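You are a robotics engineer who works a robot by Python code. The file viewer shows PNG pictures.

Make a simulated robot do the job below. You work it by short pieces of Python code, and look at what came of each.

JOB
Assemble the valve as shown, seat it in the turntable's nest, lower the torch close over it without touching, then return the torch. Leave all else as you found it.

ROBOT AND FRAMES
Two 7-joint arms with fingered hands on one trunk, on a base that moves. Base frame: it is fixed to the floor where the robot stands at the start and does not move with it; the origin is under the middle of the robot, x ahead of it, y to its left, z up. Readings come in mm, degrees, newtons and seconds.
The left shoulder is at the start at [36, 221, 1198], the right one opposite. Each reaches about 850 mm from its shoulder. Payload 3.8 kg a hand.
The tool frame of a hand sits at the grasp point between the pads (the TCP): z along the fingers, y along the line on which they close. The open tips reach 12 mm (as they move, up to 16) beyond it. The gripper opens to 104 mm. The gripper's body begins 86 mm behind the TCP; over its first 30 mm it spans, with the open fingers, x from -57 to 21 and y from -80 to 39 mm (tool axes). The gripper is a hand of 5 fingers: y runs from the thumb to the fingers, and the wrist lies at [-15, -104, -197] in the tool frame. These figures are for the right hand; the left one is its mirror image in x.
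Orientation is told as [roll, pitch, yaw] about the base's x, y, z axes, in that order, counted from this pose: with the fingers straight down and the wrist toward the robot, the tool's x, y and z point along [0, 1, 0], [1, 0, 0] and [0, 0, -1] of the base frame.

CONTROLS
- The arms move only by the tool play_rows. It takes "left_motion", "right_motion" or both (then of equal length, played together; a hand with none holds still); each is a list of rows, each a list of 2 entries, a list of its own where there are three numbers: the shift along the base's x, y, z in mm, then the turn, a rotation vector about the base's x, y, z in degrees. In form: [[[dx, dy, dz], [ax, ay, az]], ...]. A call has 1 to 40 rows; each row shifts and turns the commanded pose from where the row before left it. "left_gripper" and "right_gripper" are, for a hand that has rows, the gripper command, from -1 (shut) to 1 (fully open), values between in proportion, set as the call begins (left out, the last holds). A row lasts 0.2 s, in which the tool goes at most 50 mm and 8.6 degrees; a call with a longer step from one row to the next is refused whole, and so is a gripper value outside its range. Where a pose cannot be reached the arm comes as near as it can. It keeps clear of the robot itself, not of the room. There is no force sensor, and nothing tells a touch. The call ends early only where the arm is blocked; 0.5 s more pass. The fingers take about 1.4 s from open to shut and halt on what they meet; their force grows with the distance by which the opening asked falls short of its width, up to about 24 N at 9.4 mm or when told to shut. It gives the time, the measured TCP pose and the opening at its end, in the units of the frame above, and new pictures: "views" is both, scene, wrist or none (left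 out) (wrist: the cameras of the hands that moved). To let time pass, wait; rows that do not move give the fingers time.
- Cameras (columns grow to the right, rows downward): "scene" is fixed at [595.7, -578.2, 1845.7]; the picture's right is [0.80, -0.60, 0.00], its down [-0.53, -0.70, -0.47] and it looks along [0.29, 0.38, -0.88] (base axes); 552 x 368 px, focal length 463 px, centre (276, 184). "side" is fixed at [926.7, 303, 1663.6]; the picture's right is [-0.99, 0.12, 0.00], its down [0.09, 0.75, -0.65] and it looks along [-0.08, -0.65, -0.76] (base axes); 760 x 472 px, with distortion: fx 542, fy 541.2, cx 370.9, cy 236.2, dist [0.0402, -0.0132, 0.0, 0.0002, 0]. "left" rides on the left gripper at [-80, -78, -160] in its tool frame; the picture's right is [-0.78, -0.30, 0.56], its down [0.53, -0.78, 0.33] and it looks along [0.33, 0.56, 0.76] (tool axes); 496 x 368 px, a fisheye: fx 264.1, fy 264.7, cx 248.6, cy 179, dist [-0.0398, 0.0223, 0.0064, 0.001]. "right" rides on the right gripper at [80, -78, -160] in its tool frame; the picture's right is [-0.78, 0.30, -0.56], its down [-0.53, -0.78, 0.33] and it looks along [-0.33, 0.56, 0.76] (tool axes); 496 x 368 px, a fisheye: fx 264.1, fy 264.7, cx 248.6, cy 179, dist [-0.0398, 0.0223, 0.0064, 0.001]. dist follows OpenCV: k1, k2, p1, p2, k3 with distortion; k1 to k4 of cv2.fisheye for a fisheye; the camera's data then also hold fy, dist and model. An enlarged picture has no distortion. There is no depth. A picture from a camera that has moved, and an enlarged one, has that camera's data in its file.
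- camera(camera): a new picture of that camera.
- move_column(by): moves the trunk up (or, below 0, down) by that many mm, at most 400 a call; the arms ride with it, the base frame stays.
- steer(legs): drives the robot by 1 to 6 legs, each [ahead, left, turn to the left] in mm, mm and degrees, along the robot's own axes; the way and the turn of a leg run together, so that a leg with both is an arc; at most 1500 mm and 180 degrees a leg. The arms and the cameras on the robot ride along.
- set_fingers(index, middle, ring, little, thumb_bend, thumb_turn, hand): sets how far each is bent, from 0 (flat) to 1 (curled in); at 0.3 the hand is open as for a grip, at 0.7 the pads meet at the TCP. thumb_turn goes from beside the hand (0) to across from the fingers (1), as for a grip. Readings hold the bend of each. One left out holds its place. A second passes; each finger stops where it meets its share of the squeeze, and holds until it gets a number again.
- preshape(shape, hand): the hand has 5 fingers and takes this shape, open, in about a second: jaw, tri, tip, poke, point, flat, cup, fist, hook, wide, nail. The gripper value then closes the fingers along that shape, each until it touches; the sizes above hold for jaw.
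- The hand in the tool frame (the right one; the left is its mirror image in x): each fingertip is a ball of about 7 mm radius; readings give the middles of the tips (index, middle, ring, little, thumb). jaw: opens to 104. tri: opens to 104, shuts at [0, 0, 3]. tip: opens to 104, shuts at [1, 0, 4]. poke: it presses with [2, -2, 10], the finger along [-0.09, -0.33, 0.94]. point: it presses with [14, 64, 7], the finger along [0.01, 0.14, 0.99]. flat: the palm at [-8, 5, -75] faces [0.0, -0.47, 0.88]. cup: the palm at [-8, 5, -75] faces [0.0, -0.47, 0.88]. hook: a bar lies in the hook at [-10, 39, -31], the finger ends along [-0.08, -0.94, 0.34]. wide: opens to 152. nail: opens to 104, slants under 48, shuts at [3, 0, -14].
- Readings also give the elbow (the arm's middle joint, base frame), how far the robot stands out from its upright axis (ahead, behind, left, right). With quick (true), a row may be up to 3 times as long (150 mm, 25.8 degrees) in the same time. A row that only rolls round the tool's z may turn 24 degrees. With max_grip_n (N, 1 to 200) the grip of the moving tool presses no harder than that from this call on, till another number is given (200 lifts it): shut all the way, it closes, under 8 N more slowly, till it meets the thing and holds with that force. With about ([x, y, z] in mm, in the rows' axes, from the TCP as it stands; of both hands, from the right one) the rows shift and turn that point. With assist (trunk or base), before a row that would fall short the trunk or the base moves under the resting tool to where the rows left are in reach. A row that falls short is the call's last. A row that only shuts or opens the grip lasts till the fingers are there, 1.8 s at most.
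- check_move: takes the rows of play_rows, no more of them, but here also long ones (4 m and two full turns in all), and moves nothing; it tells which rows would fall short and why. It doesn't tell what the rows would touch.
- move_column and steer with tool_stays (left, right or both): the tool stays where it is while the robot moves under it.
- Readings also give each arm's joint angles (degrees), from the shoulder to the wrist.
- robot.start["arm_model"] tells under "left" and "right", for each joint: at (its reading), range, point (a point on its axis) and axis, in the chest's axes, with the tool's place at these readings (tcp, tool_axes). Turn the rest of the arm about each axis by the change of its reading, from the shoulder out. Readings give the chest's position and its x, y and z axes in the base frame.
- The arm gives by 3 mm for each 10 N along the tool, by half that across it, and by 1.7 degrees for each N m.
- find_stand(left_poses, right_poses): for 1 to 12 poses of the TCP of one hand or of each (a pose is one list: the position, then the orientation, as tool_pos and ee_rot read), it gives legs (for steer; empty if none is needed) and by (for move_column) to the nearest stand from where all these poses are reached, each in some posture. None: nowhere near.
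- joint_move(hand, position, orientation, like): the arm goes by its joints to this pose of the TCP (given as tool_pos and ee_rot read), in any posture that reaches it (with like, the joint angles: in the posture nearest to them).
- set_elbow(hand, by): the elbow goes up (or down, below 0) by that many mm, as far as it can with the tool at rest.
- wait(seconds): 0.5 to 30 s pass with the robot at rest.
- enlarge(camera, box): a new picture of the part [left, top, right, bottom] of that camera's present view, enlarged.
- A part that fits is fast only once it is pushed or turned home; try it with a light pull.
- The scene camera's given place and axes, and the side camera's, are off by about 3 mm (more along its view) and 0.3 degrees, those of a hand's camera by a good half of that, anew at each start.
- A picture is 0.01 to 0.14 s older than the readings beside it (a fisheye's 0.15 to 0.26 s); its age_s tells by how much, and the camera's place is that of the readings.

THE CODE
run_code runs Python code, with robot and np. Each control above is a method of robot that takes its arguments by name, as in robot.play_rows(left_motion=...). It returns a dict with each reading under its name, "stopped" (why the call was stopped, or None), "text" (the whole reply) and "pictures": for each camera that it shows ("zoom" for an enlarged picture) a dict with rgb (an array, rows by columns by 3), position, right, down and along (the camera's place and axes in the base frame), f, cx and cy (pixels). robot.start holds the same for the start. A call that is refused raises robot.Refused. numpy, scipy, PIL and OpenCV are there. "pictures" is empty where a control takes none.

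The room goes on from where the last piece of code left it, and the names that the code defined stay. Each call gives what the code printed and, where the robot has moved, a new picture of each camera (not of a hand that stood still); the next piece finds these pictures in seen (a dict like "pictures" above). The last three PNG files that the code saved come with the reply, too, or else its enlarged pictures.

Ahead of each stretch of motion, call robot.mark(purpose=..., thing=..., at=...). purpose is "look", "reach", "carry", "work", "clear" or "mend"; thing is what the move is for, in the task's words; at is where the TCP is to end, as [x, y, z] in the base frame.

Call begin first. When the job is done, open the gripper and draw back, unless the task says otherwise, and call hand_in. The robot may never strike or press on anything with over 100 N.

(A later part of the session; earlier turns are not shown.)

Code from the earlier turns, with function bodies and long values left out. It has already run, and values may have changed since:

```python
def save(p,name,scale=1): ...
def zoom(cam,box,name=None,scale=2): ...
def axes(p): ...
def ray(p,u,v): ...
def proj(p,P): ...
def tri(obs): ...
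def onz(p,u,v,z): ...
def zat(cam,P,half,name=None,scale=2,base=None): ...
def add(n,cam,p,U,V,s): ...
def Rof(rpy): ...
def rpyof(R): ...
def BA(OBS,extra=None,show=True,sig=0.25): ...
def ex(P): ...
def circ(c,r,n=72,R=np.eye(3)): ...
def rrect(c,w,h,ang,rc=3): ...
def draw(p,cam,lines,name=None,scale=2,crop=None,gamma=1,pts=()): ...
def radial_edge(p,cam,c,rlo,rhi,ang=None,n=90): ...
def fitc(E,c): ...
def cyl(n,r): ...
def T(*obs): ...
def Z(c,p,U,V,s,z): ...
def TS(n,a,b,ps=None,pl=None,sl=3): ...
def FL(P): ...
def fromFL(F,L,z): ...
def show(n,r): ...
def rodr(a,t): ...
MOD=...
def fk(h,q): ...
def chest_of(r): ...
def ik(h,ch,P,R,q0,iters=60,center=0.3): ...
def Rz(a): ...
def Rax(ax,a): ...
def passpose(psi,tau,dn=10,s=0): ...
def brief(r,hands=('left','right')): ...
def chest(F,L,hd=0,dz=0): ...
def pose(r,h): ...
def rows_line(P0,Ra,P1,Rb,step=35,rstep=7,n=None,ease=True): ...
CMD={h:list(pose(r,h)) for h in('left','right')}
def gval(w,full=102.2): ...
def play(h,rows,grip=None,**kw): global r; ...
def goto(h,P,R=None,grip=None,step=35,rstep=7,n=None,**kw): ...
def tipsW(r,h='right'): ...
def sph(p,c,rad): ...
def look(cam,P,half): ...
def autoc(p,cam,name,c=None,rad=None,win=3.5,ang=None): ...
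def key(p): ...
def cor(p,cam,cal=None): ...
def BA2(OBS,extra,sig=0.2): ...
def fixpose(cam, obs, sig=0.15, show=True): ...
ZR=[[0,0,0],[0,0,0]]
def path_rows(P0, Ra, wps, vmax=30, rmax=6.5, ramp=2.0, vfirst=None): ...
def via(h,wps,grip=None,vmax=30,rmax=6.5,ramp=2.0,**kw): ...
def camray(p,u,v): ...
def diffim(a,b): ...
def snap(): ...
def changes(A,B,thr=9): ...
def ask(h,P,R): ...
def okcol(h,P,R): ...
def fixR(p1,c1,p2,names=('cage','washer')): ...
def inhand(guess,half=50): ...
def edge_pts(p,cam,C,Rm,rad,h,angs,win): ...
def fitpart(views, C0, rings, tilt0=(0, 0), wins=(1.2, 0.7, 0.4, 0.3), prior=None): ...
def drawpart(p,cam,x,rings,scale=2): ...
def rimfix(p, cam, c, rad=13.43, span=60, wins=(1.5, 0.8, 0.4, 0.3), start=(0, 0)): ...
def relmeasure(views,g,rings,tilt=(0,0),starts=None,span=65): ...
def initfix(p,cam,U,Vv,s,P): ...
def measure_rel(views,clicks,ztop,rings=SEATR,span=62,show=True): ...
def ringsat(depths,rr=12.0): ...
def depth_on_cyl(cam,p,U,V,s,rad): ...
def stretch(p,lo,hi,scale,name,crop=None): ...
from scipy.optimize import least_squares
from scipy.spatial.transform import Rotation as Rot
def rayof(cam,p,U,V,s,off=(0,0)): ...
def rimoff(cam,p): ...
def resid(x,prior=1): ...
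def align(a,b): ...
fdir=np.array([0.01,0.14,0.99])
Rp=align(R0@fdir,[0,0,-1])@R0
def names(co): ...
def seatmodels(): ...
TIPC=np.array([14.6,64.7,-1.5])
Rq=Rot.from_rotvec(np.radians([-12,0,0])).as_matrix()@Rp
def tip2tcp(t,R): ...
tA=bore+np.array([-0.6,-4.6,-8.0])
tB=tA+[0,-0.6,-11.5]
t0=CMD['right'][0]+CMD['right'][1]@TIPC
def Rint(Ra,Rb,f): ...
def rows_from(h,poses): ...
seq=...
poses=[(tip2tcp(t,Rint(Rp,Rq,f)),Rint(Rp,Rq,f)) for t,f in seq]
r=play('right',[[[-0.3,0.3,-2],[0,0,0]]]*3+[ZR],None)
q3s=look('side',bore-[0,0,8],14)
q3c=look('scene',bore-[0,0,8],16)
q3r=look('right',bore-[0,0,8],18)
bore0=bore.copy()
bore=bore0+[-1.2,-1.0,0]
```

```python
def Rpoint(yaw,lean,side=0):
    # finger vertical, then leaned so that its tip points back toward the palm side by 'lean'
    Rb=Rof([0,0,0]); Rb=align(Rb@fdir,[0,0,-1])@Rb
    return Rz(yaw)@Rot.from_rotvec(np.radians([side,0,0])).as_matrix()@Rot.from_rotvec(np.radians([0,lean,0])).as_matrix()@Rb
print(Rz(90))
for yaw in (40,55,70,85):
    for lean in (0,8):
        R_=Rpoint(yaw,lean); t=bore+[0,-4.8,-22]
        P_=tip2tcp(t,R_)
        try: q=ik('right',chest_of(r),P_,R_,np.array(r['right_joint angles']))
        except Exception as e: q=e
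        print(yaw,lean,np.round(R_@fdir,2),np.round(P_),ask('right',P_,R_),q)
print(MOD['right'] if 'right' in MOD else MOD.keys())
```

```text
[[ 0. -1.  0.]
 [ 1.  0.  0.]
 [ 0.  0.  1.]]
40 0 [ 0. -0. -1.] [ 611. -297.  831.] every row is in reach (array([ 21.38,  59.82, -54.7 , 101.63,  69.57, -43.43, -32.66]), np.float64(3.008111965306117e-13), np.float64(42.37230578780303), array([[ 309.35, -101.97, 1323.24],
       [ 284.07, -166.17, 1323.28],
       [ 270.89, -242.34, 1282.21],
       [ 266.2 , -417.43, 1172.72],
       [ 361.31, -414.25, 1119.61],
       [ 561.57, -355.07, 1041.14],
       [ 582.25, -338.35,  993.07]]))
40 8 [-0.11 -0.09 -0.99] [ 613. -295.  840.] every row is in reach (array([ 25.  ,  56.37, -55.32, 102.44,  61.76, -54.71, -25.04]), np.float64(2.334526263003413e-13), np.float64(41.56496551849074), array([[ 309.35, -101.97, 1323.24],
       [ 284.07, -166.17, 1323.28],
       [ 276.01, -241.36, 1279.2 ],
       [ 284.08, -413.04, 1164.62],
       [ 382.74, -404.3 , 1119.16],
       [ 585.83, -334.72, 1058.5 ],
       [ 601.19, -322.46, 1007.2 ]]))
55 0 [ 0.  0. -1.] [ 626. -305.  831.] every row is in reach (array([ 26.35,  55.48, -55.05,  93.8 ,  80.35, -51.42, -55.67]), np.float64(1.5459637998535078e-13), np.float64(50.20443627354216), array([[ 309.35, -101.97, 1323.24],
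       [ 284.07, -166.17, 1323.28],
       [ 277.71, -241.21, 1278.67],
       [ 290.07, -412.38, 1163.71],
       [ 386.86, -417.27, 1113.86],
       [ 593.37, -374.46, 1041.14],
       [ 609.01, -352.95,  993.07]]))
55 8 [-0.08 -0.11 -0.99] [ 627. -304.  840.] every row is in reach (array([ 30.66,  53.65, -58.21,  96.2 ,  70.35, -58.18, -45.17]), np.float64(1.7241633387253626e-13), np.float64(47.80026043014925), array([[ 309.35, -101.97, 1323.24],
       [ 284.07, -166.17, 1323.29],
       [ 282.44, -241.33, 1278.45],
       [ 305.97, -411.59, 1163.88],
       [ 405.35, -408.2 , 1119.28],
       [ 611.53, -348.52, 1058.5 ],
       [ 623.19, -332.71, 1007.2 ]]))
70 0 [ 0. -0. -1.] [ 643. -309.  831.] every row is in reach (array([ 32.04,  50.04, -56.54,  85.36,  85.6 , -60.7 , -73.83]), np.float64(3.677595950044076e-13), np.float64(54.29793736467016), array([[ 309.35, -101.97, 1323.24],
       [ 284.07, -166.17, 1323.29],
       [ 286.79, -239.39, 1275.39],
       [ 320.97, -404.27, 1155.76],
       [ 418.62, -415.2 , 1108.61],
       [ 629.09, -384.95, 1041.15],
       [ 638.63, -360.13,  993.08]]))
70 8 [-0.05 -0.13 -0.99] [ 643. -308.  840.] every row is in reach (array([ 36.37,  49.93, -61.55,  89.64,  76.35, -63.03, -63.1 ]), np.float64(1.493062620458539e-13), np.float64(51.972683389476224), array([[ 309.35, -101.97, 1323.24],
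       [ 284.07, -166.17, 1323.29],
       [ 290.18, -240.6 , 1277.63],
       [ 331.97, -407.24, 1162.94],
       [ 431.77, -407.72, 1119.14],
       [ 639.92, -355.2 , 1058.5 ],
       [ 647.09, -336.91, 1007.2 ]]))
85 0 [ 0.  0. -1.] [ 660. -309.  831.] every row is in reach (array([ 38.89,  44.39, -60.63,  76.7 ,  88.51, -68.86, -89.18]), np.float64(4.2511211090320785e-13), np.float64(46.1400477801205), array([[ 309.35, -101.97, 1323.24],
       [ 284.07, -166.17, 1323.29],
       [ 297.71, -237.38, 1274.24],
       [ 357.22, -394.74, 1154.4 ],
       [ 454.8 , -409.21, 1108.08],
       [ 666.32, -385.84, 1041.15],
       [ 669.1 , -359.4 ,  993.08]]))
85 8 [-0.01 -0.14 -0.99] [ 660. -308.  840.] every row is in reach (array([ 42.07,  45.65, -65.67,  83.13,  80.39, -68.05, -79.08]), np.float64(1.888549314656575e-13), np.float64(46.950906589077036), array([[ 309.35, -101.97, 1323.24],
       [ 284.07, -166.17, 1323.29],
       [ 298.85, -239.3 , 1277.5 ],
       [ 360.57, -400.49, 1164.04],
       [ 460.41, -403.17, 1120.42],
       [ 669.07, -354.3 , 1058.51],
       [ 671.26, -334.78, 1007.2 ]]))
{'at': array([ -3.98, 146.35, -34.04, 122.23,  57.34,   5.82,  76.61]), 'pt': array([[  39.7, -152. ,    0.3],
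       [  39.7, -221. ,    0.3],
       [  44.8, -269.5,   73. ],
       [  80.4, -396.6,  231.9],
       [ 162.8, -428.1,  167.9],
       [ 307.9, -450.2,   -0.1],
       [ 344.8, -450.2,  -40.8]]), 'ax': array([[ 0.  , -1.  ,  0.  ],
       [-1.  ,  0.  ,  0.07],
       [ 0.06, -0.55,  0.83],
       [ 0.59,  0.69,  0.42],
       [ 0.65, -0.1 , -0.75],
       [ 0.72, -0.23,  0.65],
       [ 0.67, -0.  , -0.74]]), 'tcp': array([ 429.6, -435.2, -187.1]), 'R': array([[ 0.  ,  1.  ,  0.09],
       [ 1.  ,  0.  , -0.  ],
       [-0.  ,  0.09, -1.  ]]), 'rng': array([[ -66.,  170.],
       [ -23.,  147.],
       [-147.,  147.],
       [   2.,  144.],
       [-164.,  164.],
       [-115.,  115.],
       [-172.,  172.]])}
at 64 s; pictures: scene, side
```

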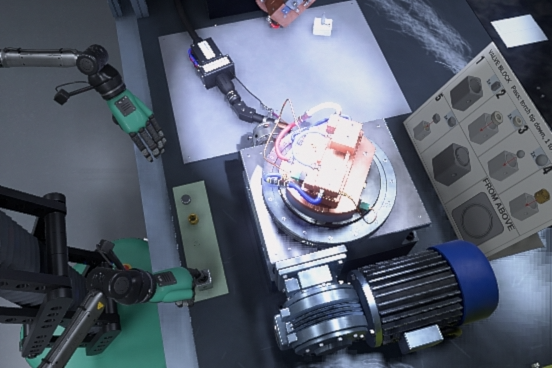

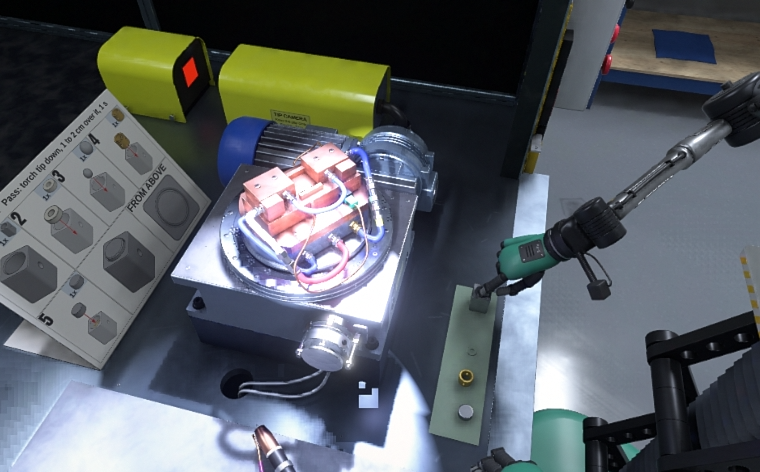

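```python
sc=seen['scene']
for z in (810,880,950): print(z,[np.round(FL(onz(sc,u,v,z))) for u,v in [(275,320),(278,265),(290,345)]])
Ra=Rpoint(80,8)
tH=bore+[0,-2.0,16]
print(np.round(FL(tip2tcp(tH,Ra)+Ra@[-58,0,-60])))
robot.mark(purpose='mend',thing='white seat',at=[float(v) for v in tip2tcp(tH,Ra)])
t0=CMD['right'][0]+CMD['right'][1]@TIPC; print(t0-bore)
seq=[(bore+[0.5,-3,-18],0),(bore+[0.5,-2,-8],0),(bore+[0.5,-1,4],0),(bore+[0,-1,13],0.03)]
n=13
for i in range(1,n+1):
    f=0.03+0.97*(0.5-0.5*np.cos(np.pi*i/n))*0.35+0.97*0.65*i/n
    seq.append((bore+[0,-1-i/n,16],f))
poses=[(tip2tcp(t,Rint(Rq,Ra,f)),Rint(Rq,Ra,f)) for t,f in seq]
rows=rows_from('right',poses); print(max(np.linalg.norm(x[1]) for x in rows))
r=play('right',rows,None)
print(tipsW(r)[0]-bore, r['right_bend'])
q3s=look('side',bore-[0,0,0],20); q3c=look('scene',bore-[0,0,0],22); q3r=look('right',bore-[0,0,0],24)
draw(q3s,'side',seatmodels(),name='d_a.png',scale=2,gamma=0.45)
draw(q3c,'scene',seatmodels(),name='d_b.png',scale=2,gamma=0.45)
draw(q3r,'right',seatmodels(),name='d_c.png',scale=2,gamma=0.45)
```

```text
810 [array([ 824., -103.,  810.]), array([863.,  16., 810.]), array([ 841., -162.,  810.])]
880 [array([ 820., -118.,  880.]), array([857.,  -7., 880.]), array([ 836., -173.,  880.])]
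950 [array([ 816., -132.,  950.]), array([850., -29., 950.]), array([ 831., -183.,  950.])]
[774. -10. 936.]
[ -0.3  -3.3 -25.5]
7.532608588000376
t 68.0 stop None | cmd [ 654.58 -305.41  877.93] [-0.58 16.05 79.96] | read [ 653.6 -305.6  878.2] [-0.2, 15.9, 80.3] gap 0.0
 tips [[14.3, 62.9, -0.8], [-10.0, -6.9, -56.9], [-25.4, -9.8, -62.3], [-37.3, -9.7, -66.5], [17.8, 30.9, -26.9]] q [35.3, 47.4, -53.1, 91.7, 75.6, -74.9, -71.2]
[-1.37 -4.09 16.34] [0.28, 1.0, 1.0, 1.0, 0.99, 0.87]
at 68 s; pictures: scene, right, side, d_a.png, d_b.png, d_c.png
```

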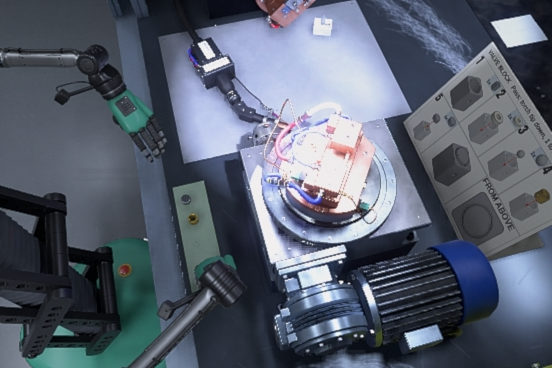

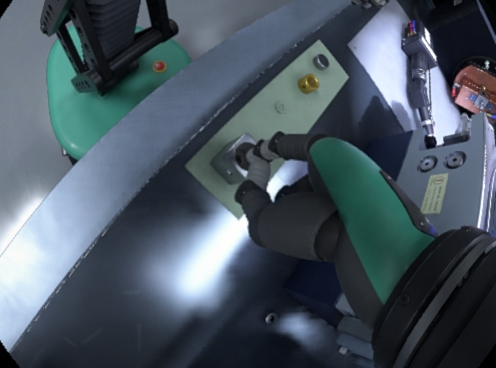

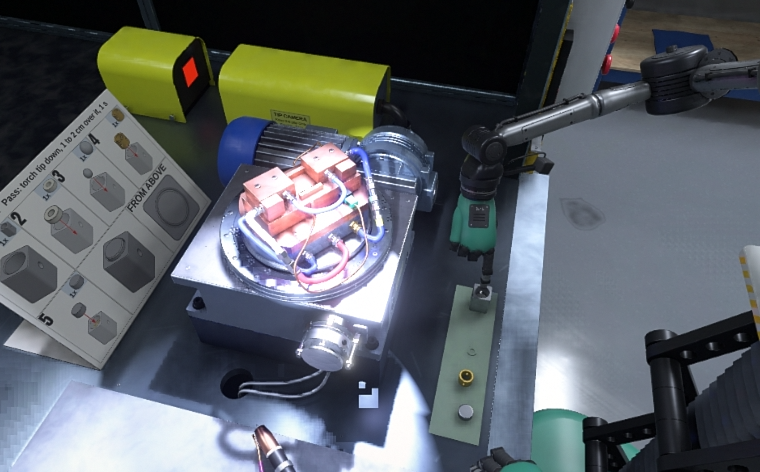

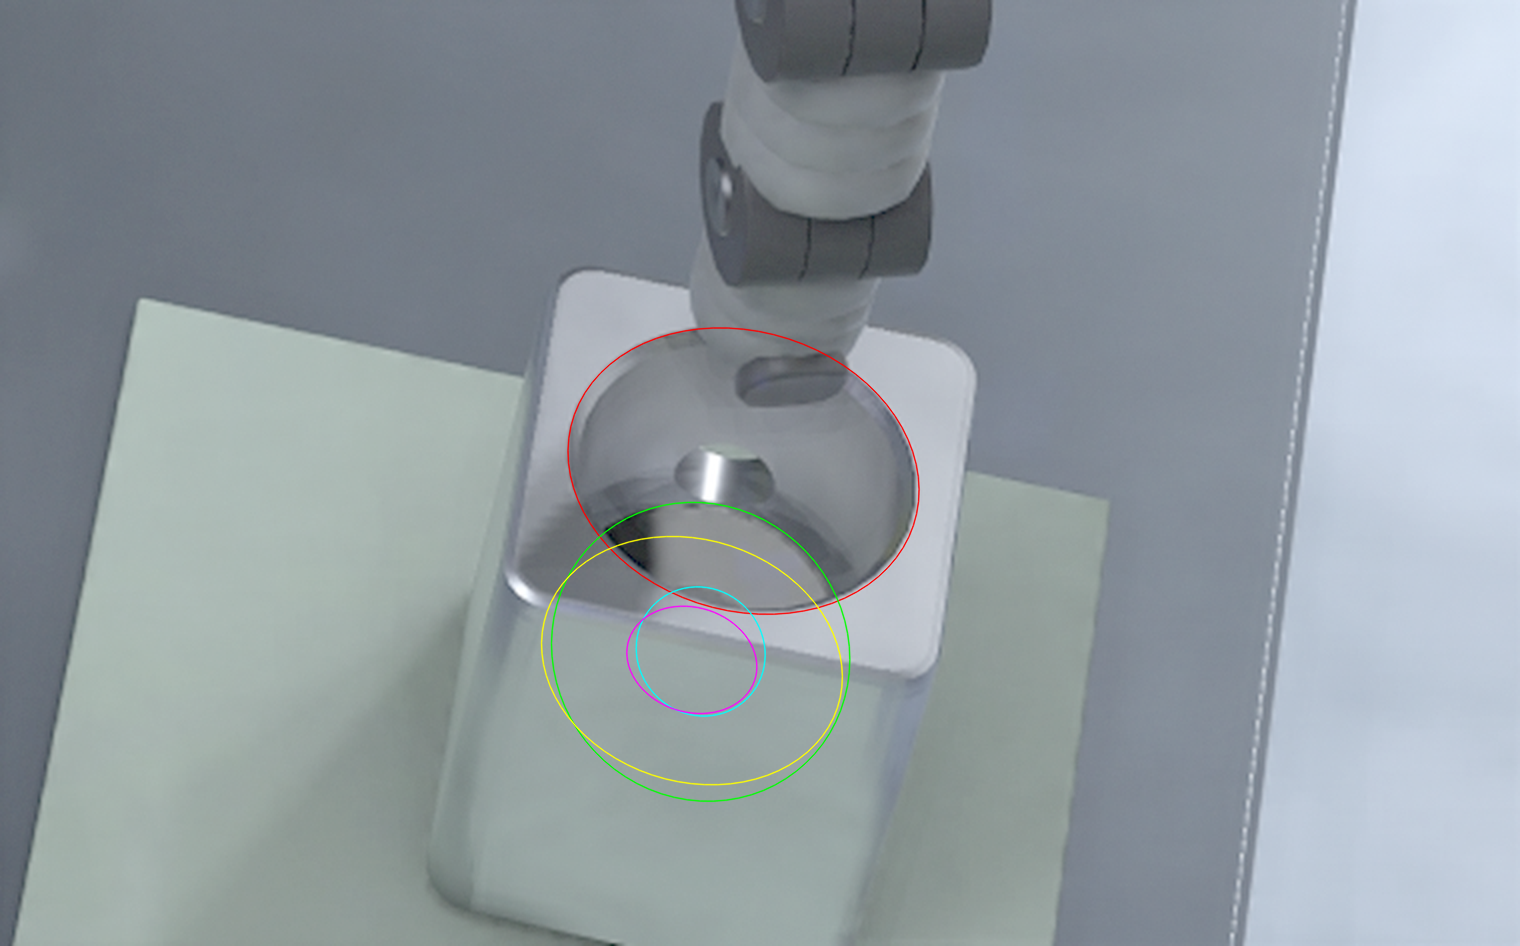

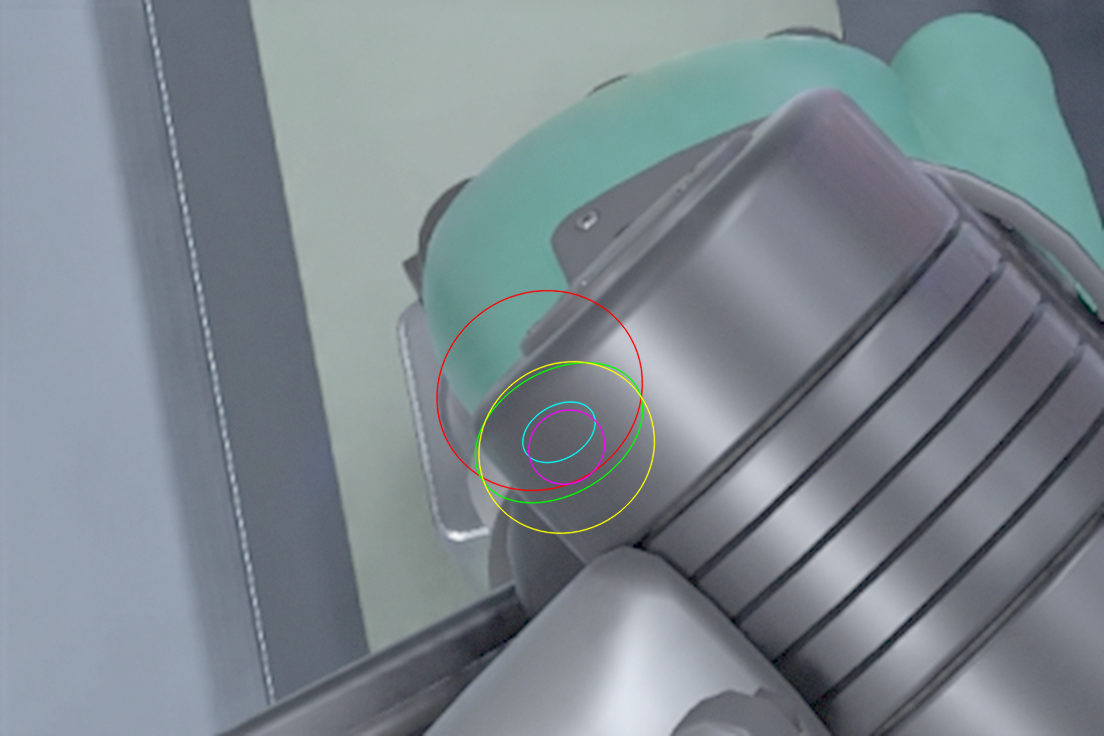

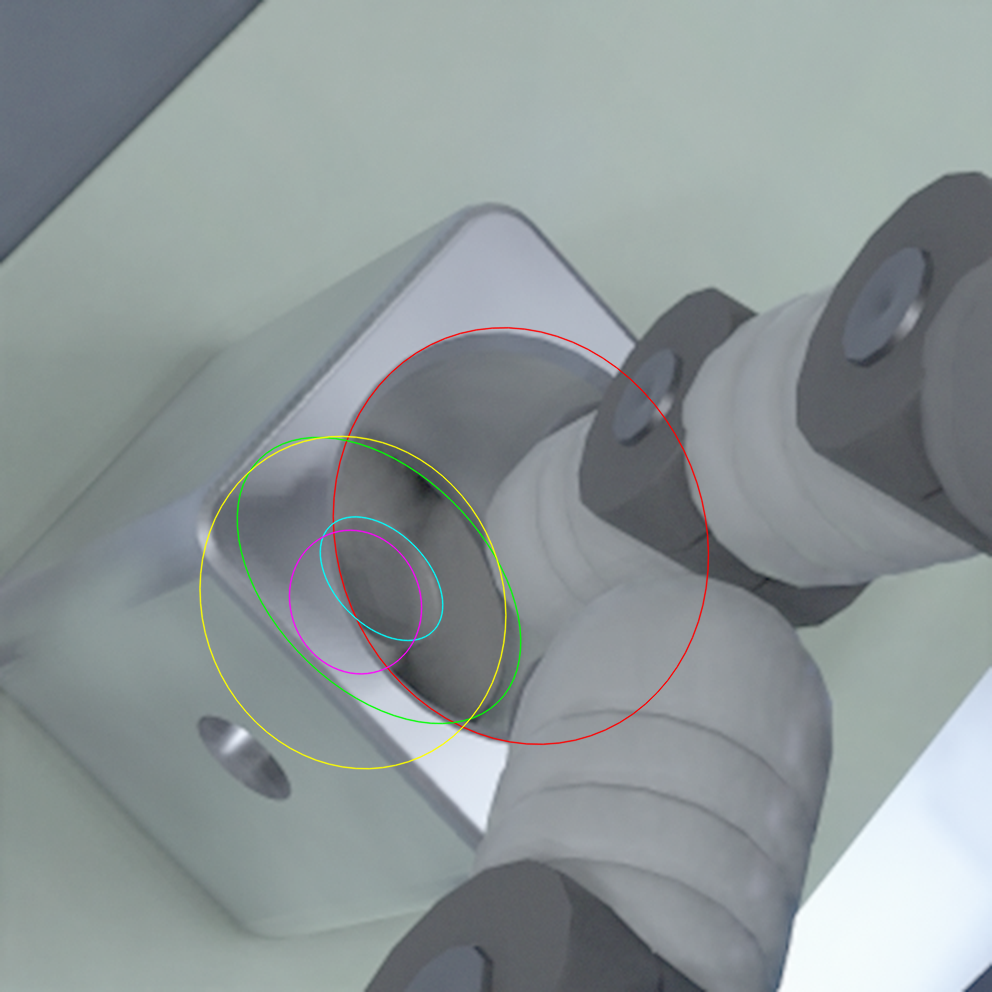

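```python
q4s=look('side',bore-[0,0,8],14); q4r=look('right',bore-[0,0,12],16)
stretch(q4s,10,150,2,'d_a.png'); stretch(q4r,10,130,2.5,'d_b.png')
print(rimfix(q4s,'side',bore), rimfix(q3r,'right',bore))
```

```text
(array([ 651.08, -239.43,  845.34]), np.float64(0.01905285668986815)) (array([ 651.2 , -239.64,  845.34]), np.float64(0.07271553617011281))
at 68 s; pictures: d_a.png, d_b.png
```

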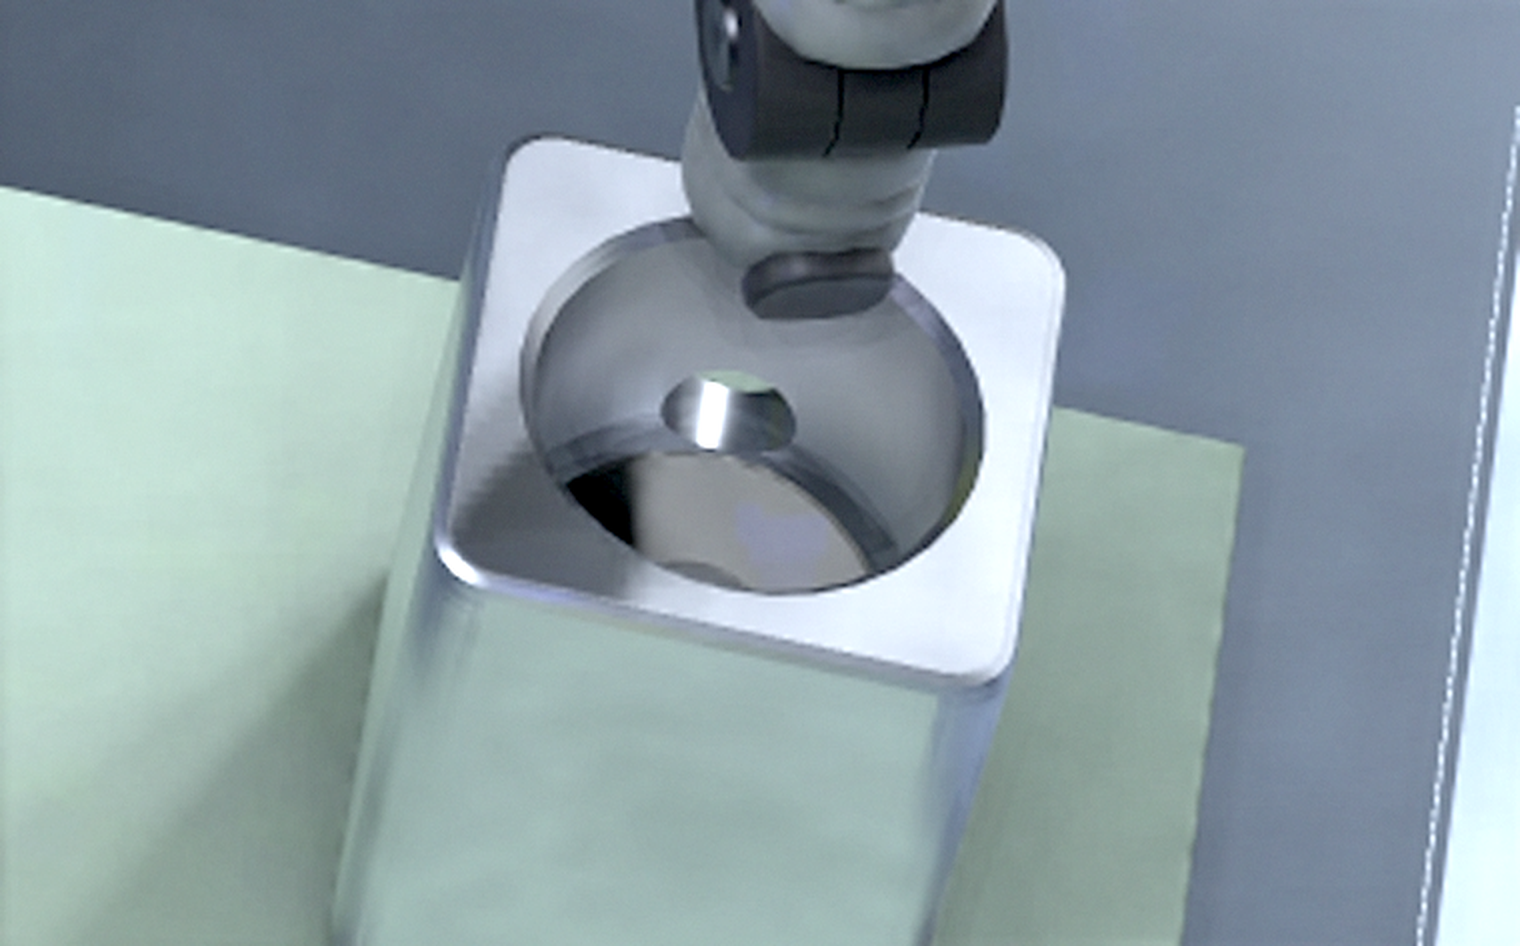

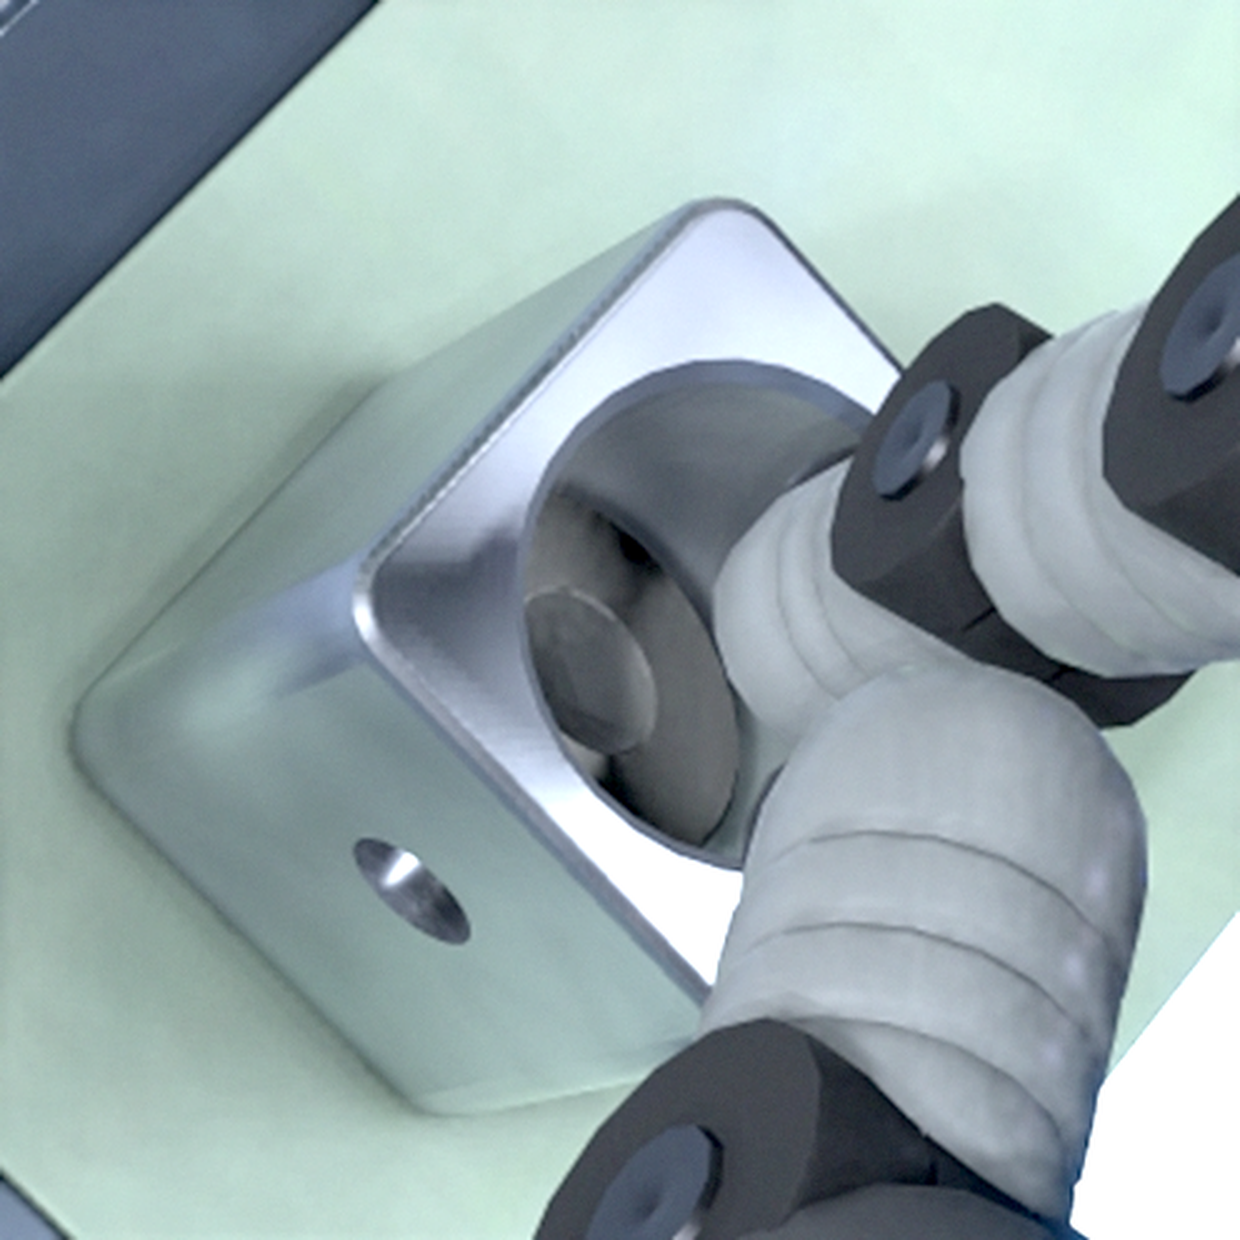

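```python
bore=np.array([651.1,-239.45,845.34])
obs=[('side',q4s,2,[(567,483),(600,465),(640,454),(700,450),(760,463),(810,493),(845,533),(869,574)],11.7),
     ('side',q4s,2,[(670,563),(700,562),(725,572),(745,588)],5.15),
     ('right',q4r,2.5,[(560,493),(620,527),(668,580),(710,640),(738,720),(735,780),(705,845)],11.7),
     ('right',q4r,2.5,[(530,597),(560,588),(600,604),(635,645),(656,695),(645,738),(612,756),(575,742)],5.15)]
s=least_squares(resid,[0,0,22,0,0]); print(np.round(s.x,2),round(np.sqrt(np.mean(s.fun**2))*0.2,3)); print(np.round(s.fun*0.2,2))
sx=s.x; nT=Rot.from_rotvec(np.radians([sx[3],sx[4],0])).as_matrix(); print(nT[:,2], np.degrees(np.arctan2(-nT[1,2],-nT[0,2])), np.degrees(np.arccos(nT[2,2])))
def seatmodels():
    C=bore+[sx[0],sx[1],-sx[2]]
    return [circ(bore,13.5),circ(C,11.7,R=nT),circ(bore+[0,0,-26],11.7),circ(C,5.15,R=nT),circ(bore+[0,0,-26],5.15)]
draw(q4s,'side',seatmodels(),name='d_a.png',scale=2,gamma=0.45)
draw(q4r,'right',seatmodels(),name='d_c.png',scale=2.5,gamma=0.45)
```

```text
[  0.54   1.33  23.07 -24.07  11.83] 0.147
[ 0.2   0.19  0.09  0.12  0.18  0.08 -0.17 -0.22 -0.02  0.03 -0.09 -0.22  0.01  0.05 -0.26  0.08  0.16 -0.24 -0.09  0.19  0.11  0.15 -0.02  0.11
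 -0.25 -0.04  0.1  -0.13 -0.15]
[0.2  0.4  0.89] -116.16425801253234 26.81885175177386
at 68 s; pictures: d_a.png, d_c.png
```

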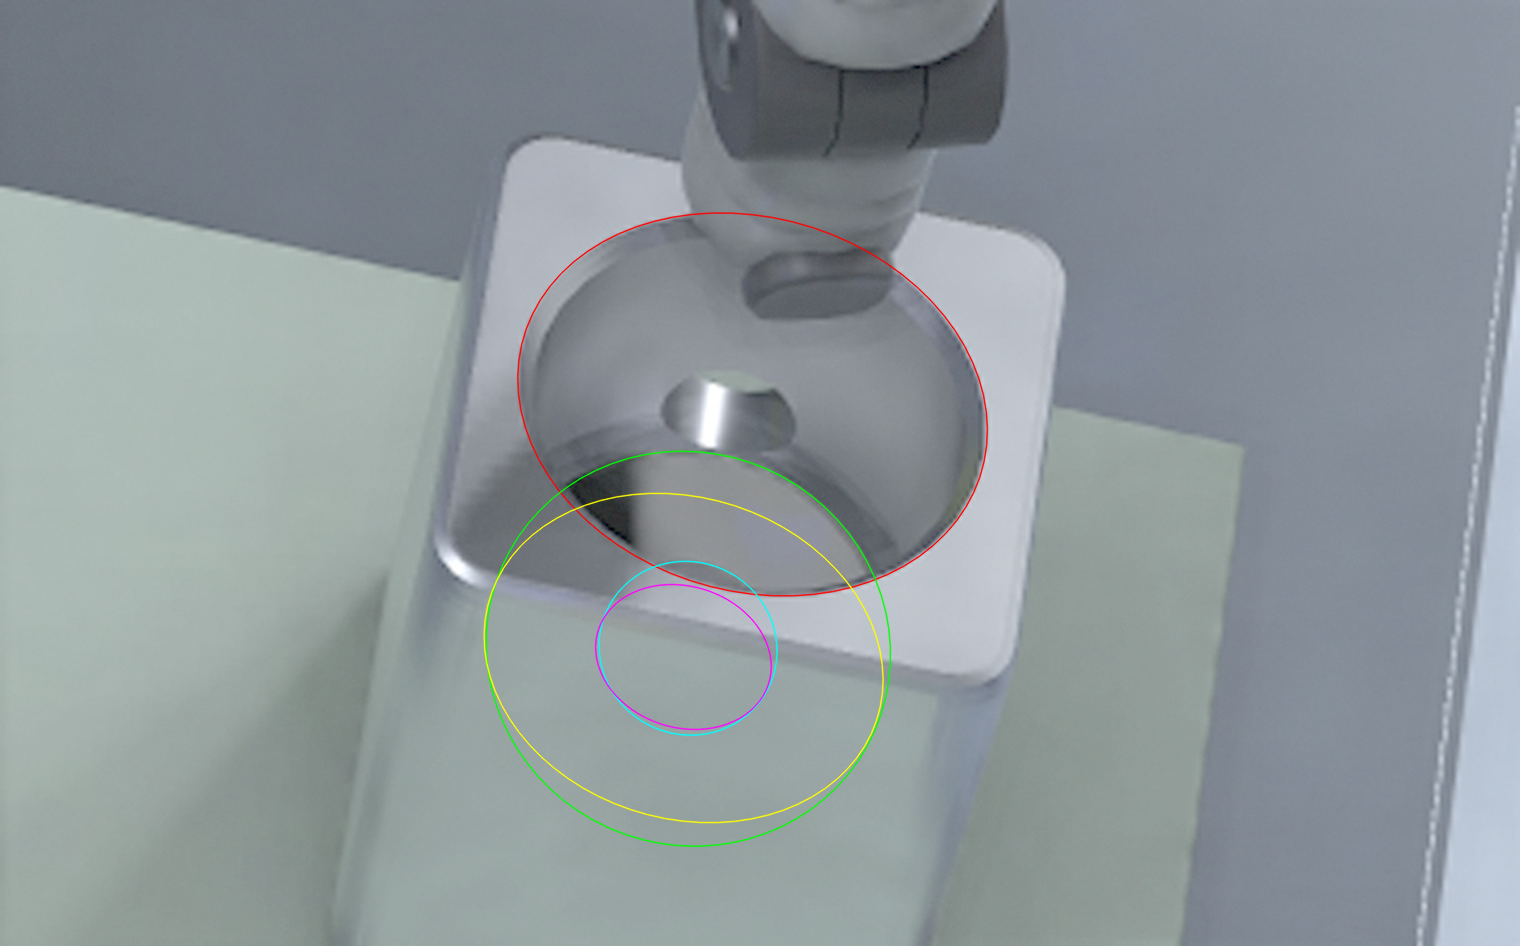

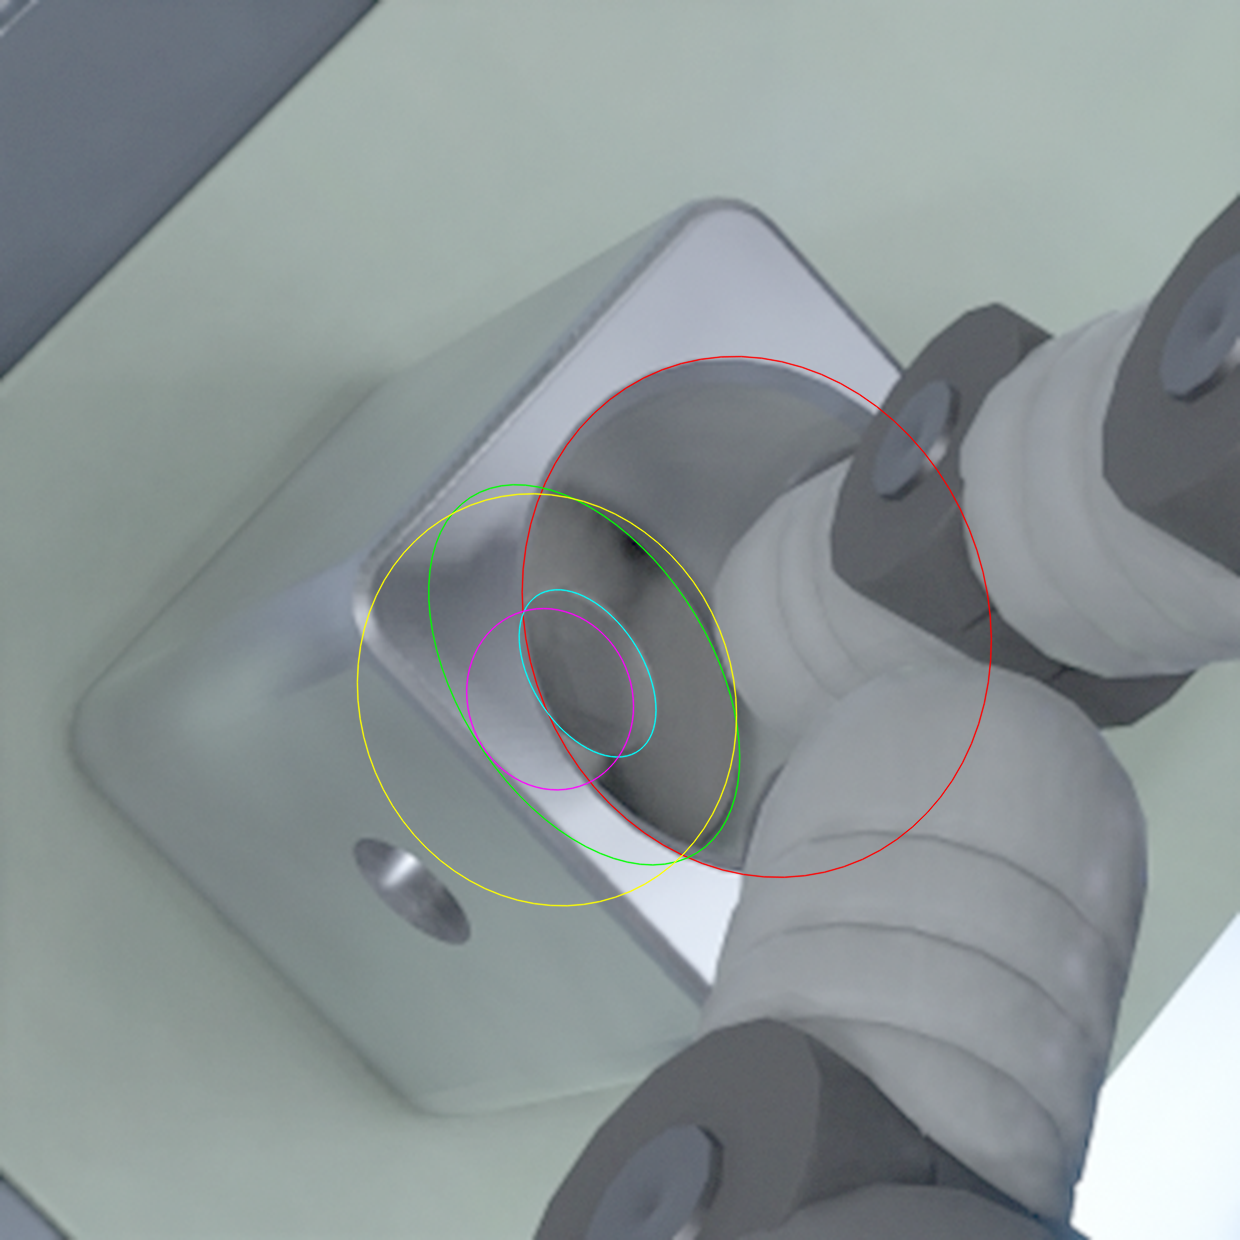

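```python
hi=np.array([np.cos(np.radians(-114)),np.sin(np.radians(-114)),0])
robot.mark(purpose='mend',thing='white seat',at=[float(v) for v in CMD['right'][0]+[0,0,-37]])
Z3=[0,0,0]
def rw(v): return [[float(x) for x in v],Z3]
rows=[rw([-0.3,0,-6]),rw([-0.3,0,-9]),rw([0,0,-7]),rw([0,0,-4]),rw([0,0,-2.5])]+[rw(0.4*hi+[0,0,-2.2])]*4
r=play('right',rows,None)
print(tipsW(r)[0]-bore, r['right_bend'])
q3s=look('side',bore-[0,0,8],14); q3r=look('right',bore-[0,0,8],20)
draw(q3s,'side',seatmodels(),name='d_a.png',scale=2,gamma=0.45)
draw(q3r,'right',seatmodels(),name='d_c.png',scale=2,gamma=0.45)
```

```text
t 70.1 stop None | cmd [ 653.33 -306.88  840.63] [-0.58 16.05 79.96] | read [ 654.7 -306.3  845.2] [-0.6, 15.1, 79.8] gap 0.0
 tips [[14.5, 63.8, -1.0], [-10.0, -6.9, -56.9], [-25.4, -9.8, -62.3], [-37.3, -9.7, -66.5], [17.8, 30.9, -26.9]] q [33.5, 45.0, -53.8, 86.3, 75.0, -71.2, -74.9]
[  0.27  -3.44 -15.94] [0.28, 1.0, 1.0, 1.0, 0.99, 0.87]
at 70 s; pictures: scene, right, side, d_a.png, d_c.png
```

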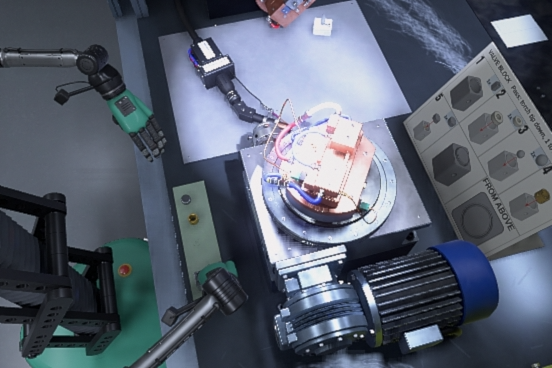

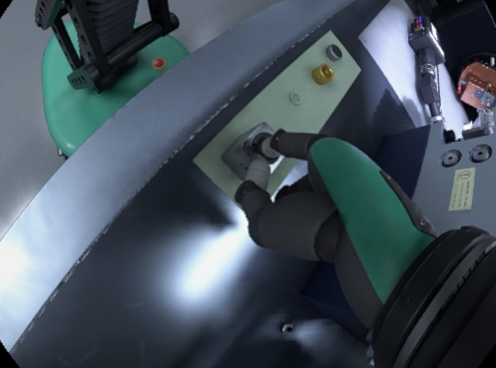

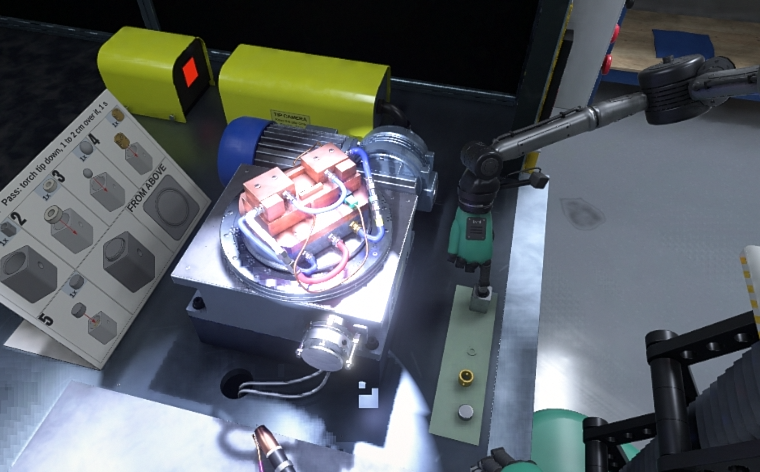

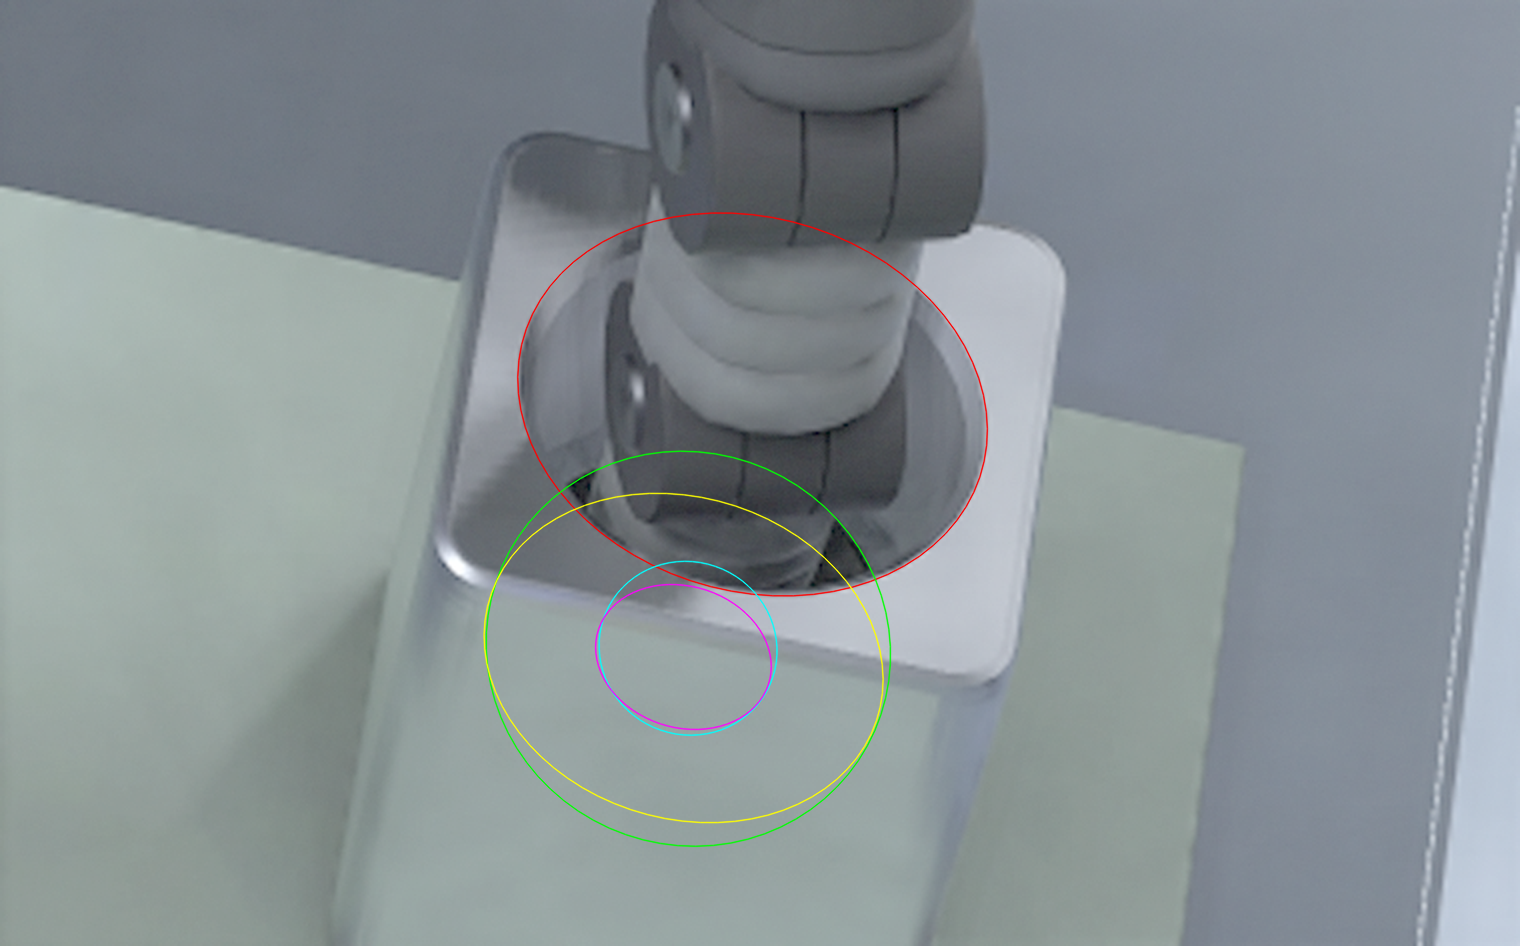

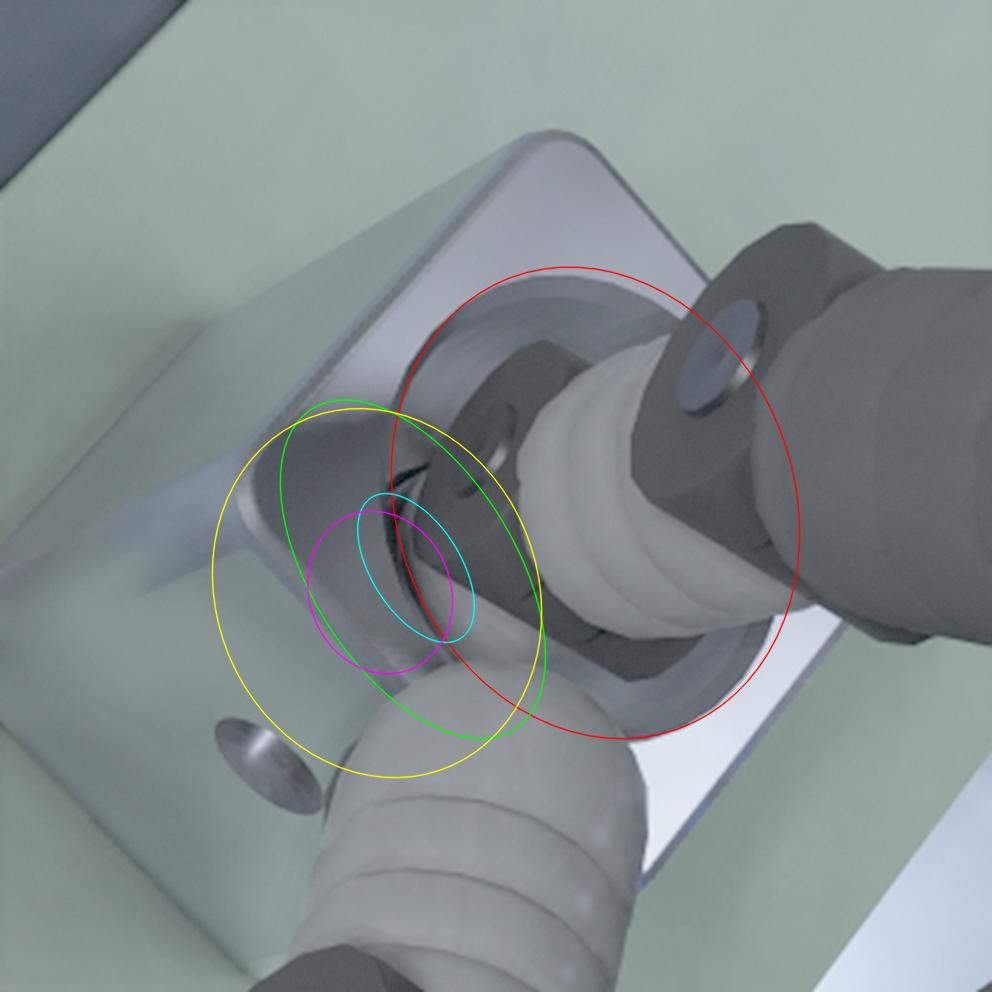

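```python
rows=[rw([-0.9,-0.6,-1.5]),rw([-0.7,-0.6,-2]),rw([-0.6,-0.5,-2]),rw([-0.4,-0.4,-2]),rw([0,0,0])]
r=play('right',rows,None)
print(tipsW(r)[0]-bore, r['right_bend'])
q3s=look('side',bore-[0,0,8],14); q3r=look('right',bore-[0,0,8],20)
draw(q3s,'side',seatmodels(),name='d_a.png',scale=2,gamma=0.45)
draw(q3r,'right',seatmodels(),name='d_c.png',scale=2,gamma=0.45)
```

```text
t 71.6 stop None | cmd [ 650.73 -308.98  833.13] [-0.58 16.05 79.96] | read [ 653.8 -306.1  841. ] [-0.8, 14.1, 79.6] gap 0.0
 tips [[13.1, 65.8, -1.1], [-10.0, -6.9, -56.9], [-25.4, -9.8, -62.3], [-37.3, -9.7, -66.5], [17.8, 30.9, -26.9]] q [32.9, 45.0, -53.4, 85.5, 76.0, -70.5, -76.2]
[  1.36  -1.29 -19.48] [0.26, 1.0, 1.0, 1.0, 0.99, 0.87]
at 72 s; pictures: scene, right, side, d_a.png, d_c.png
```

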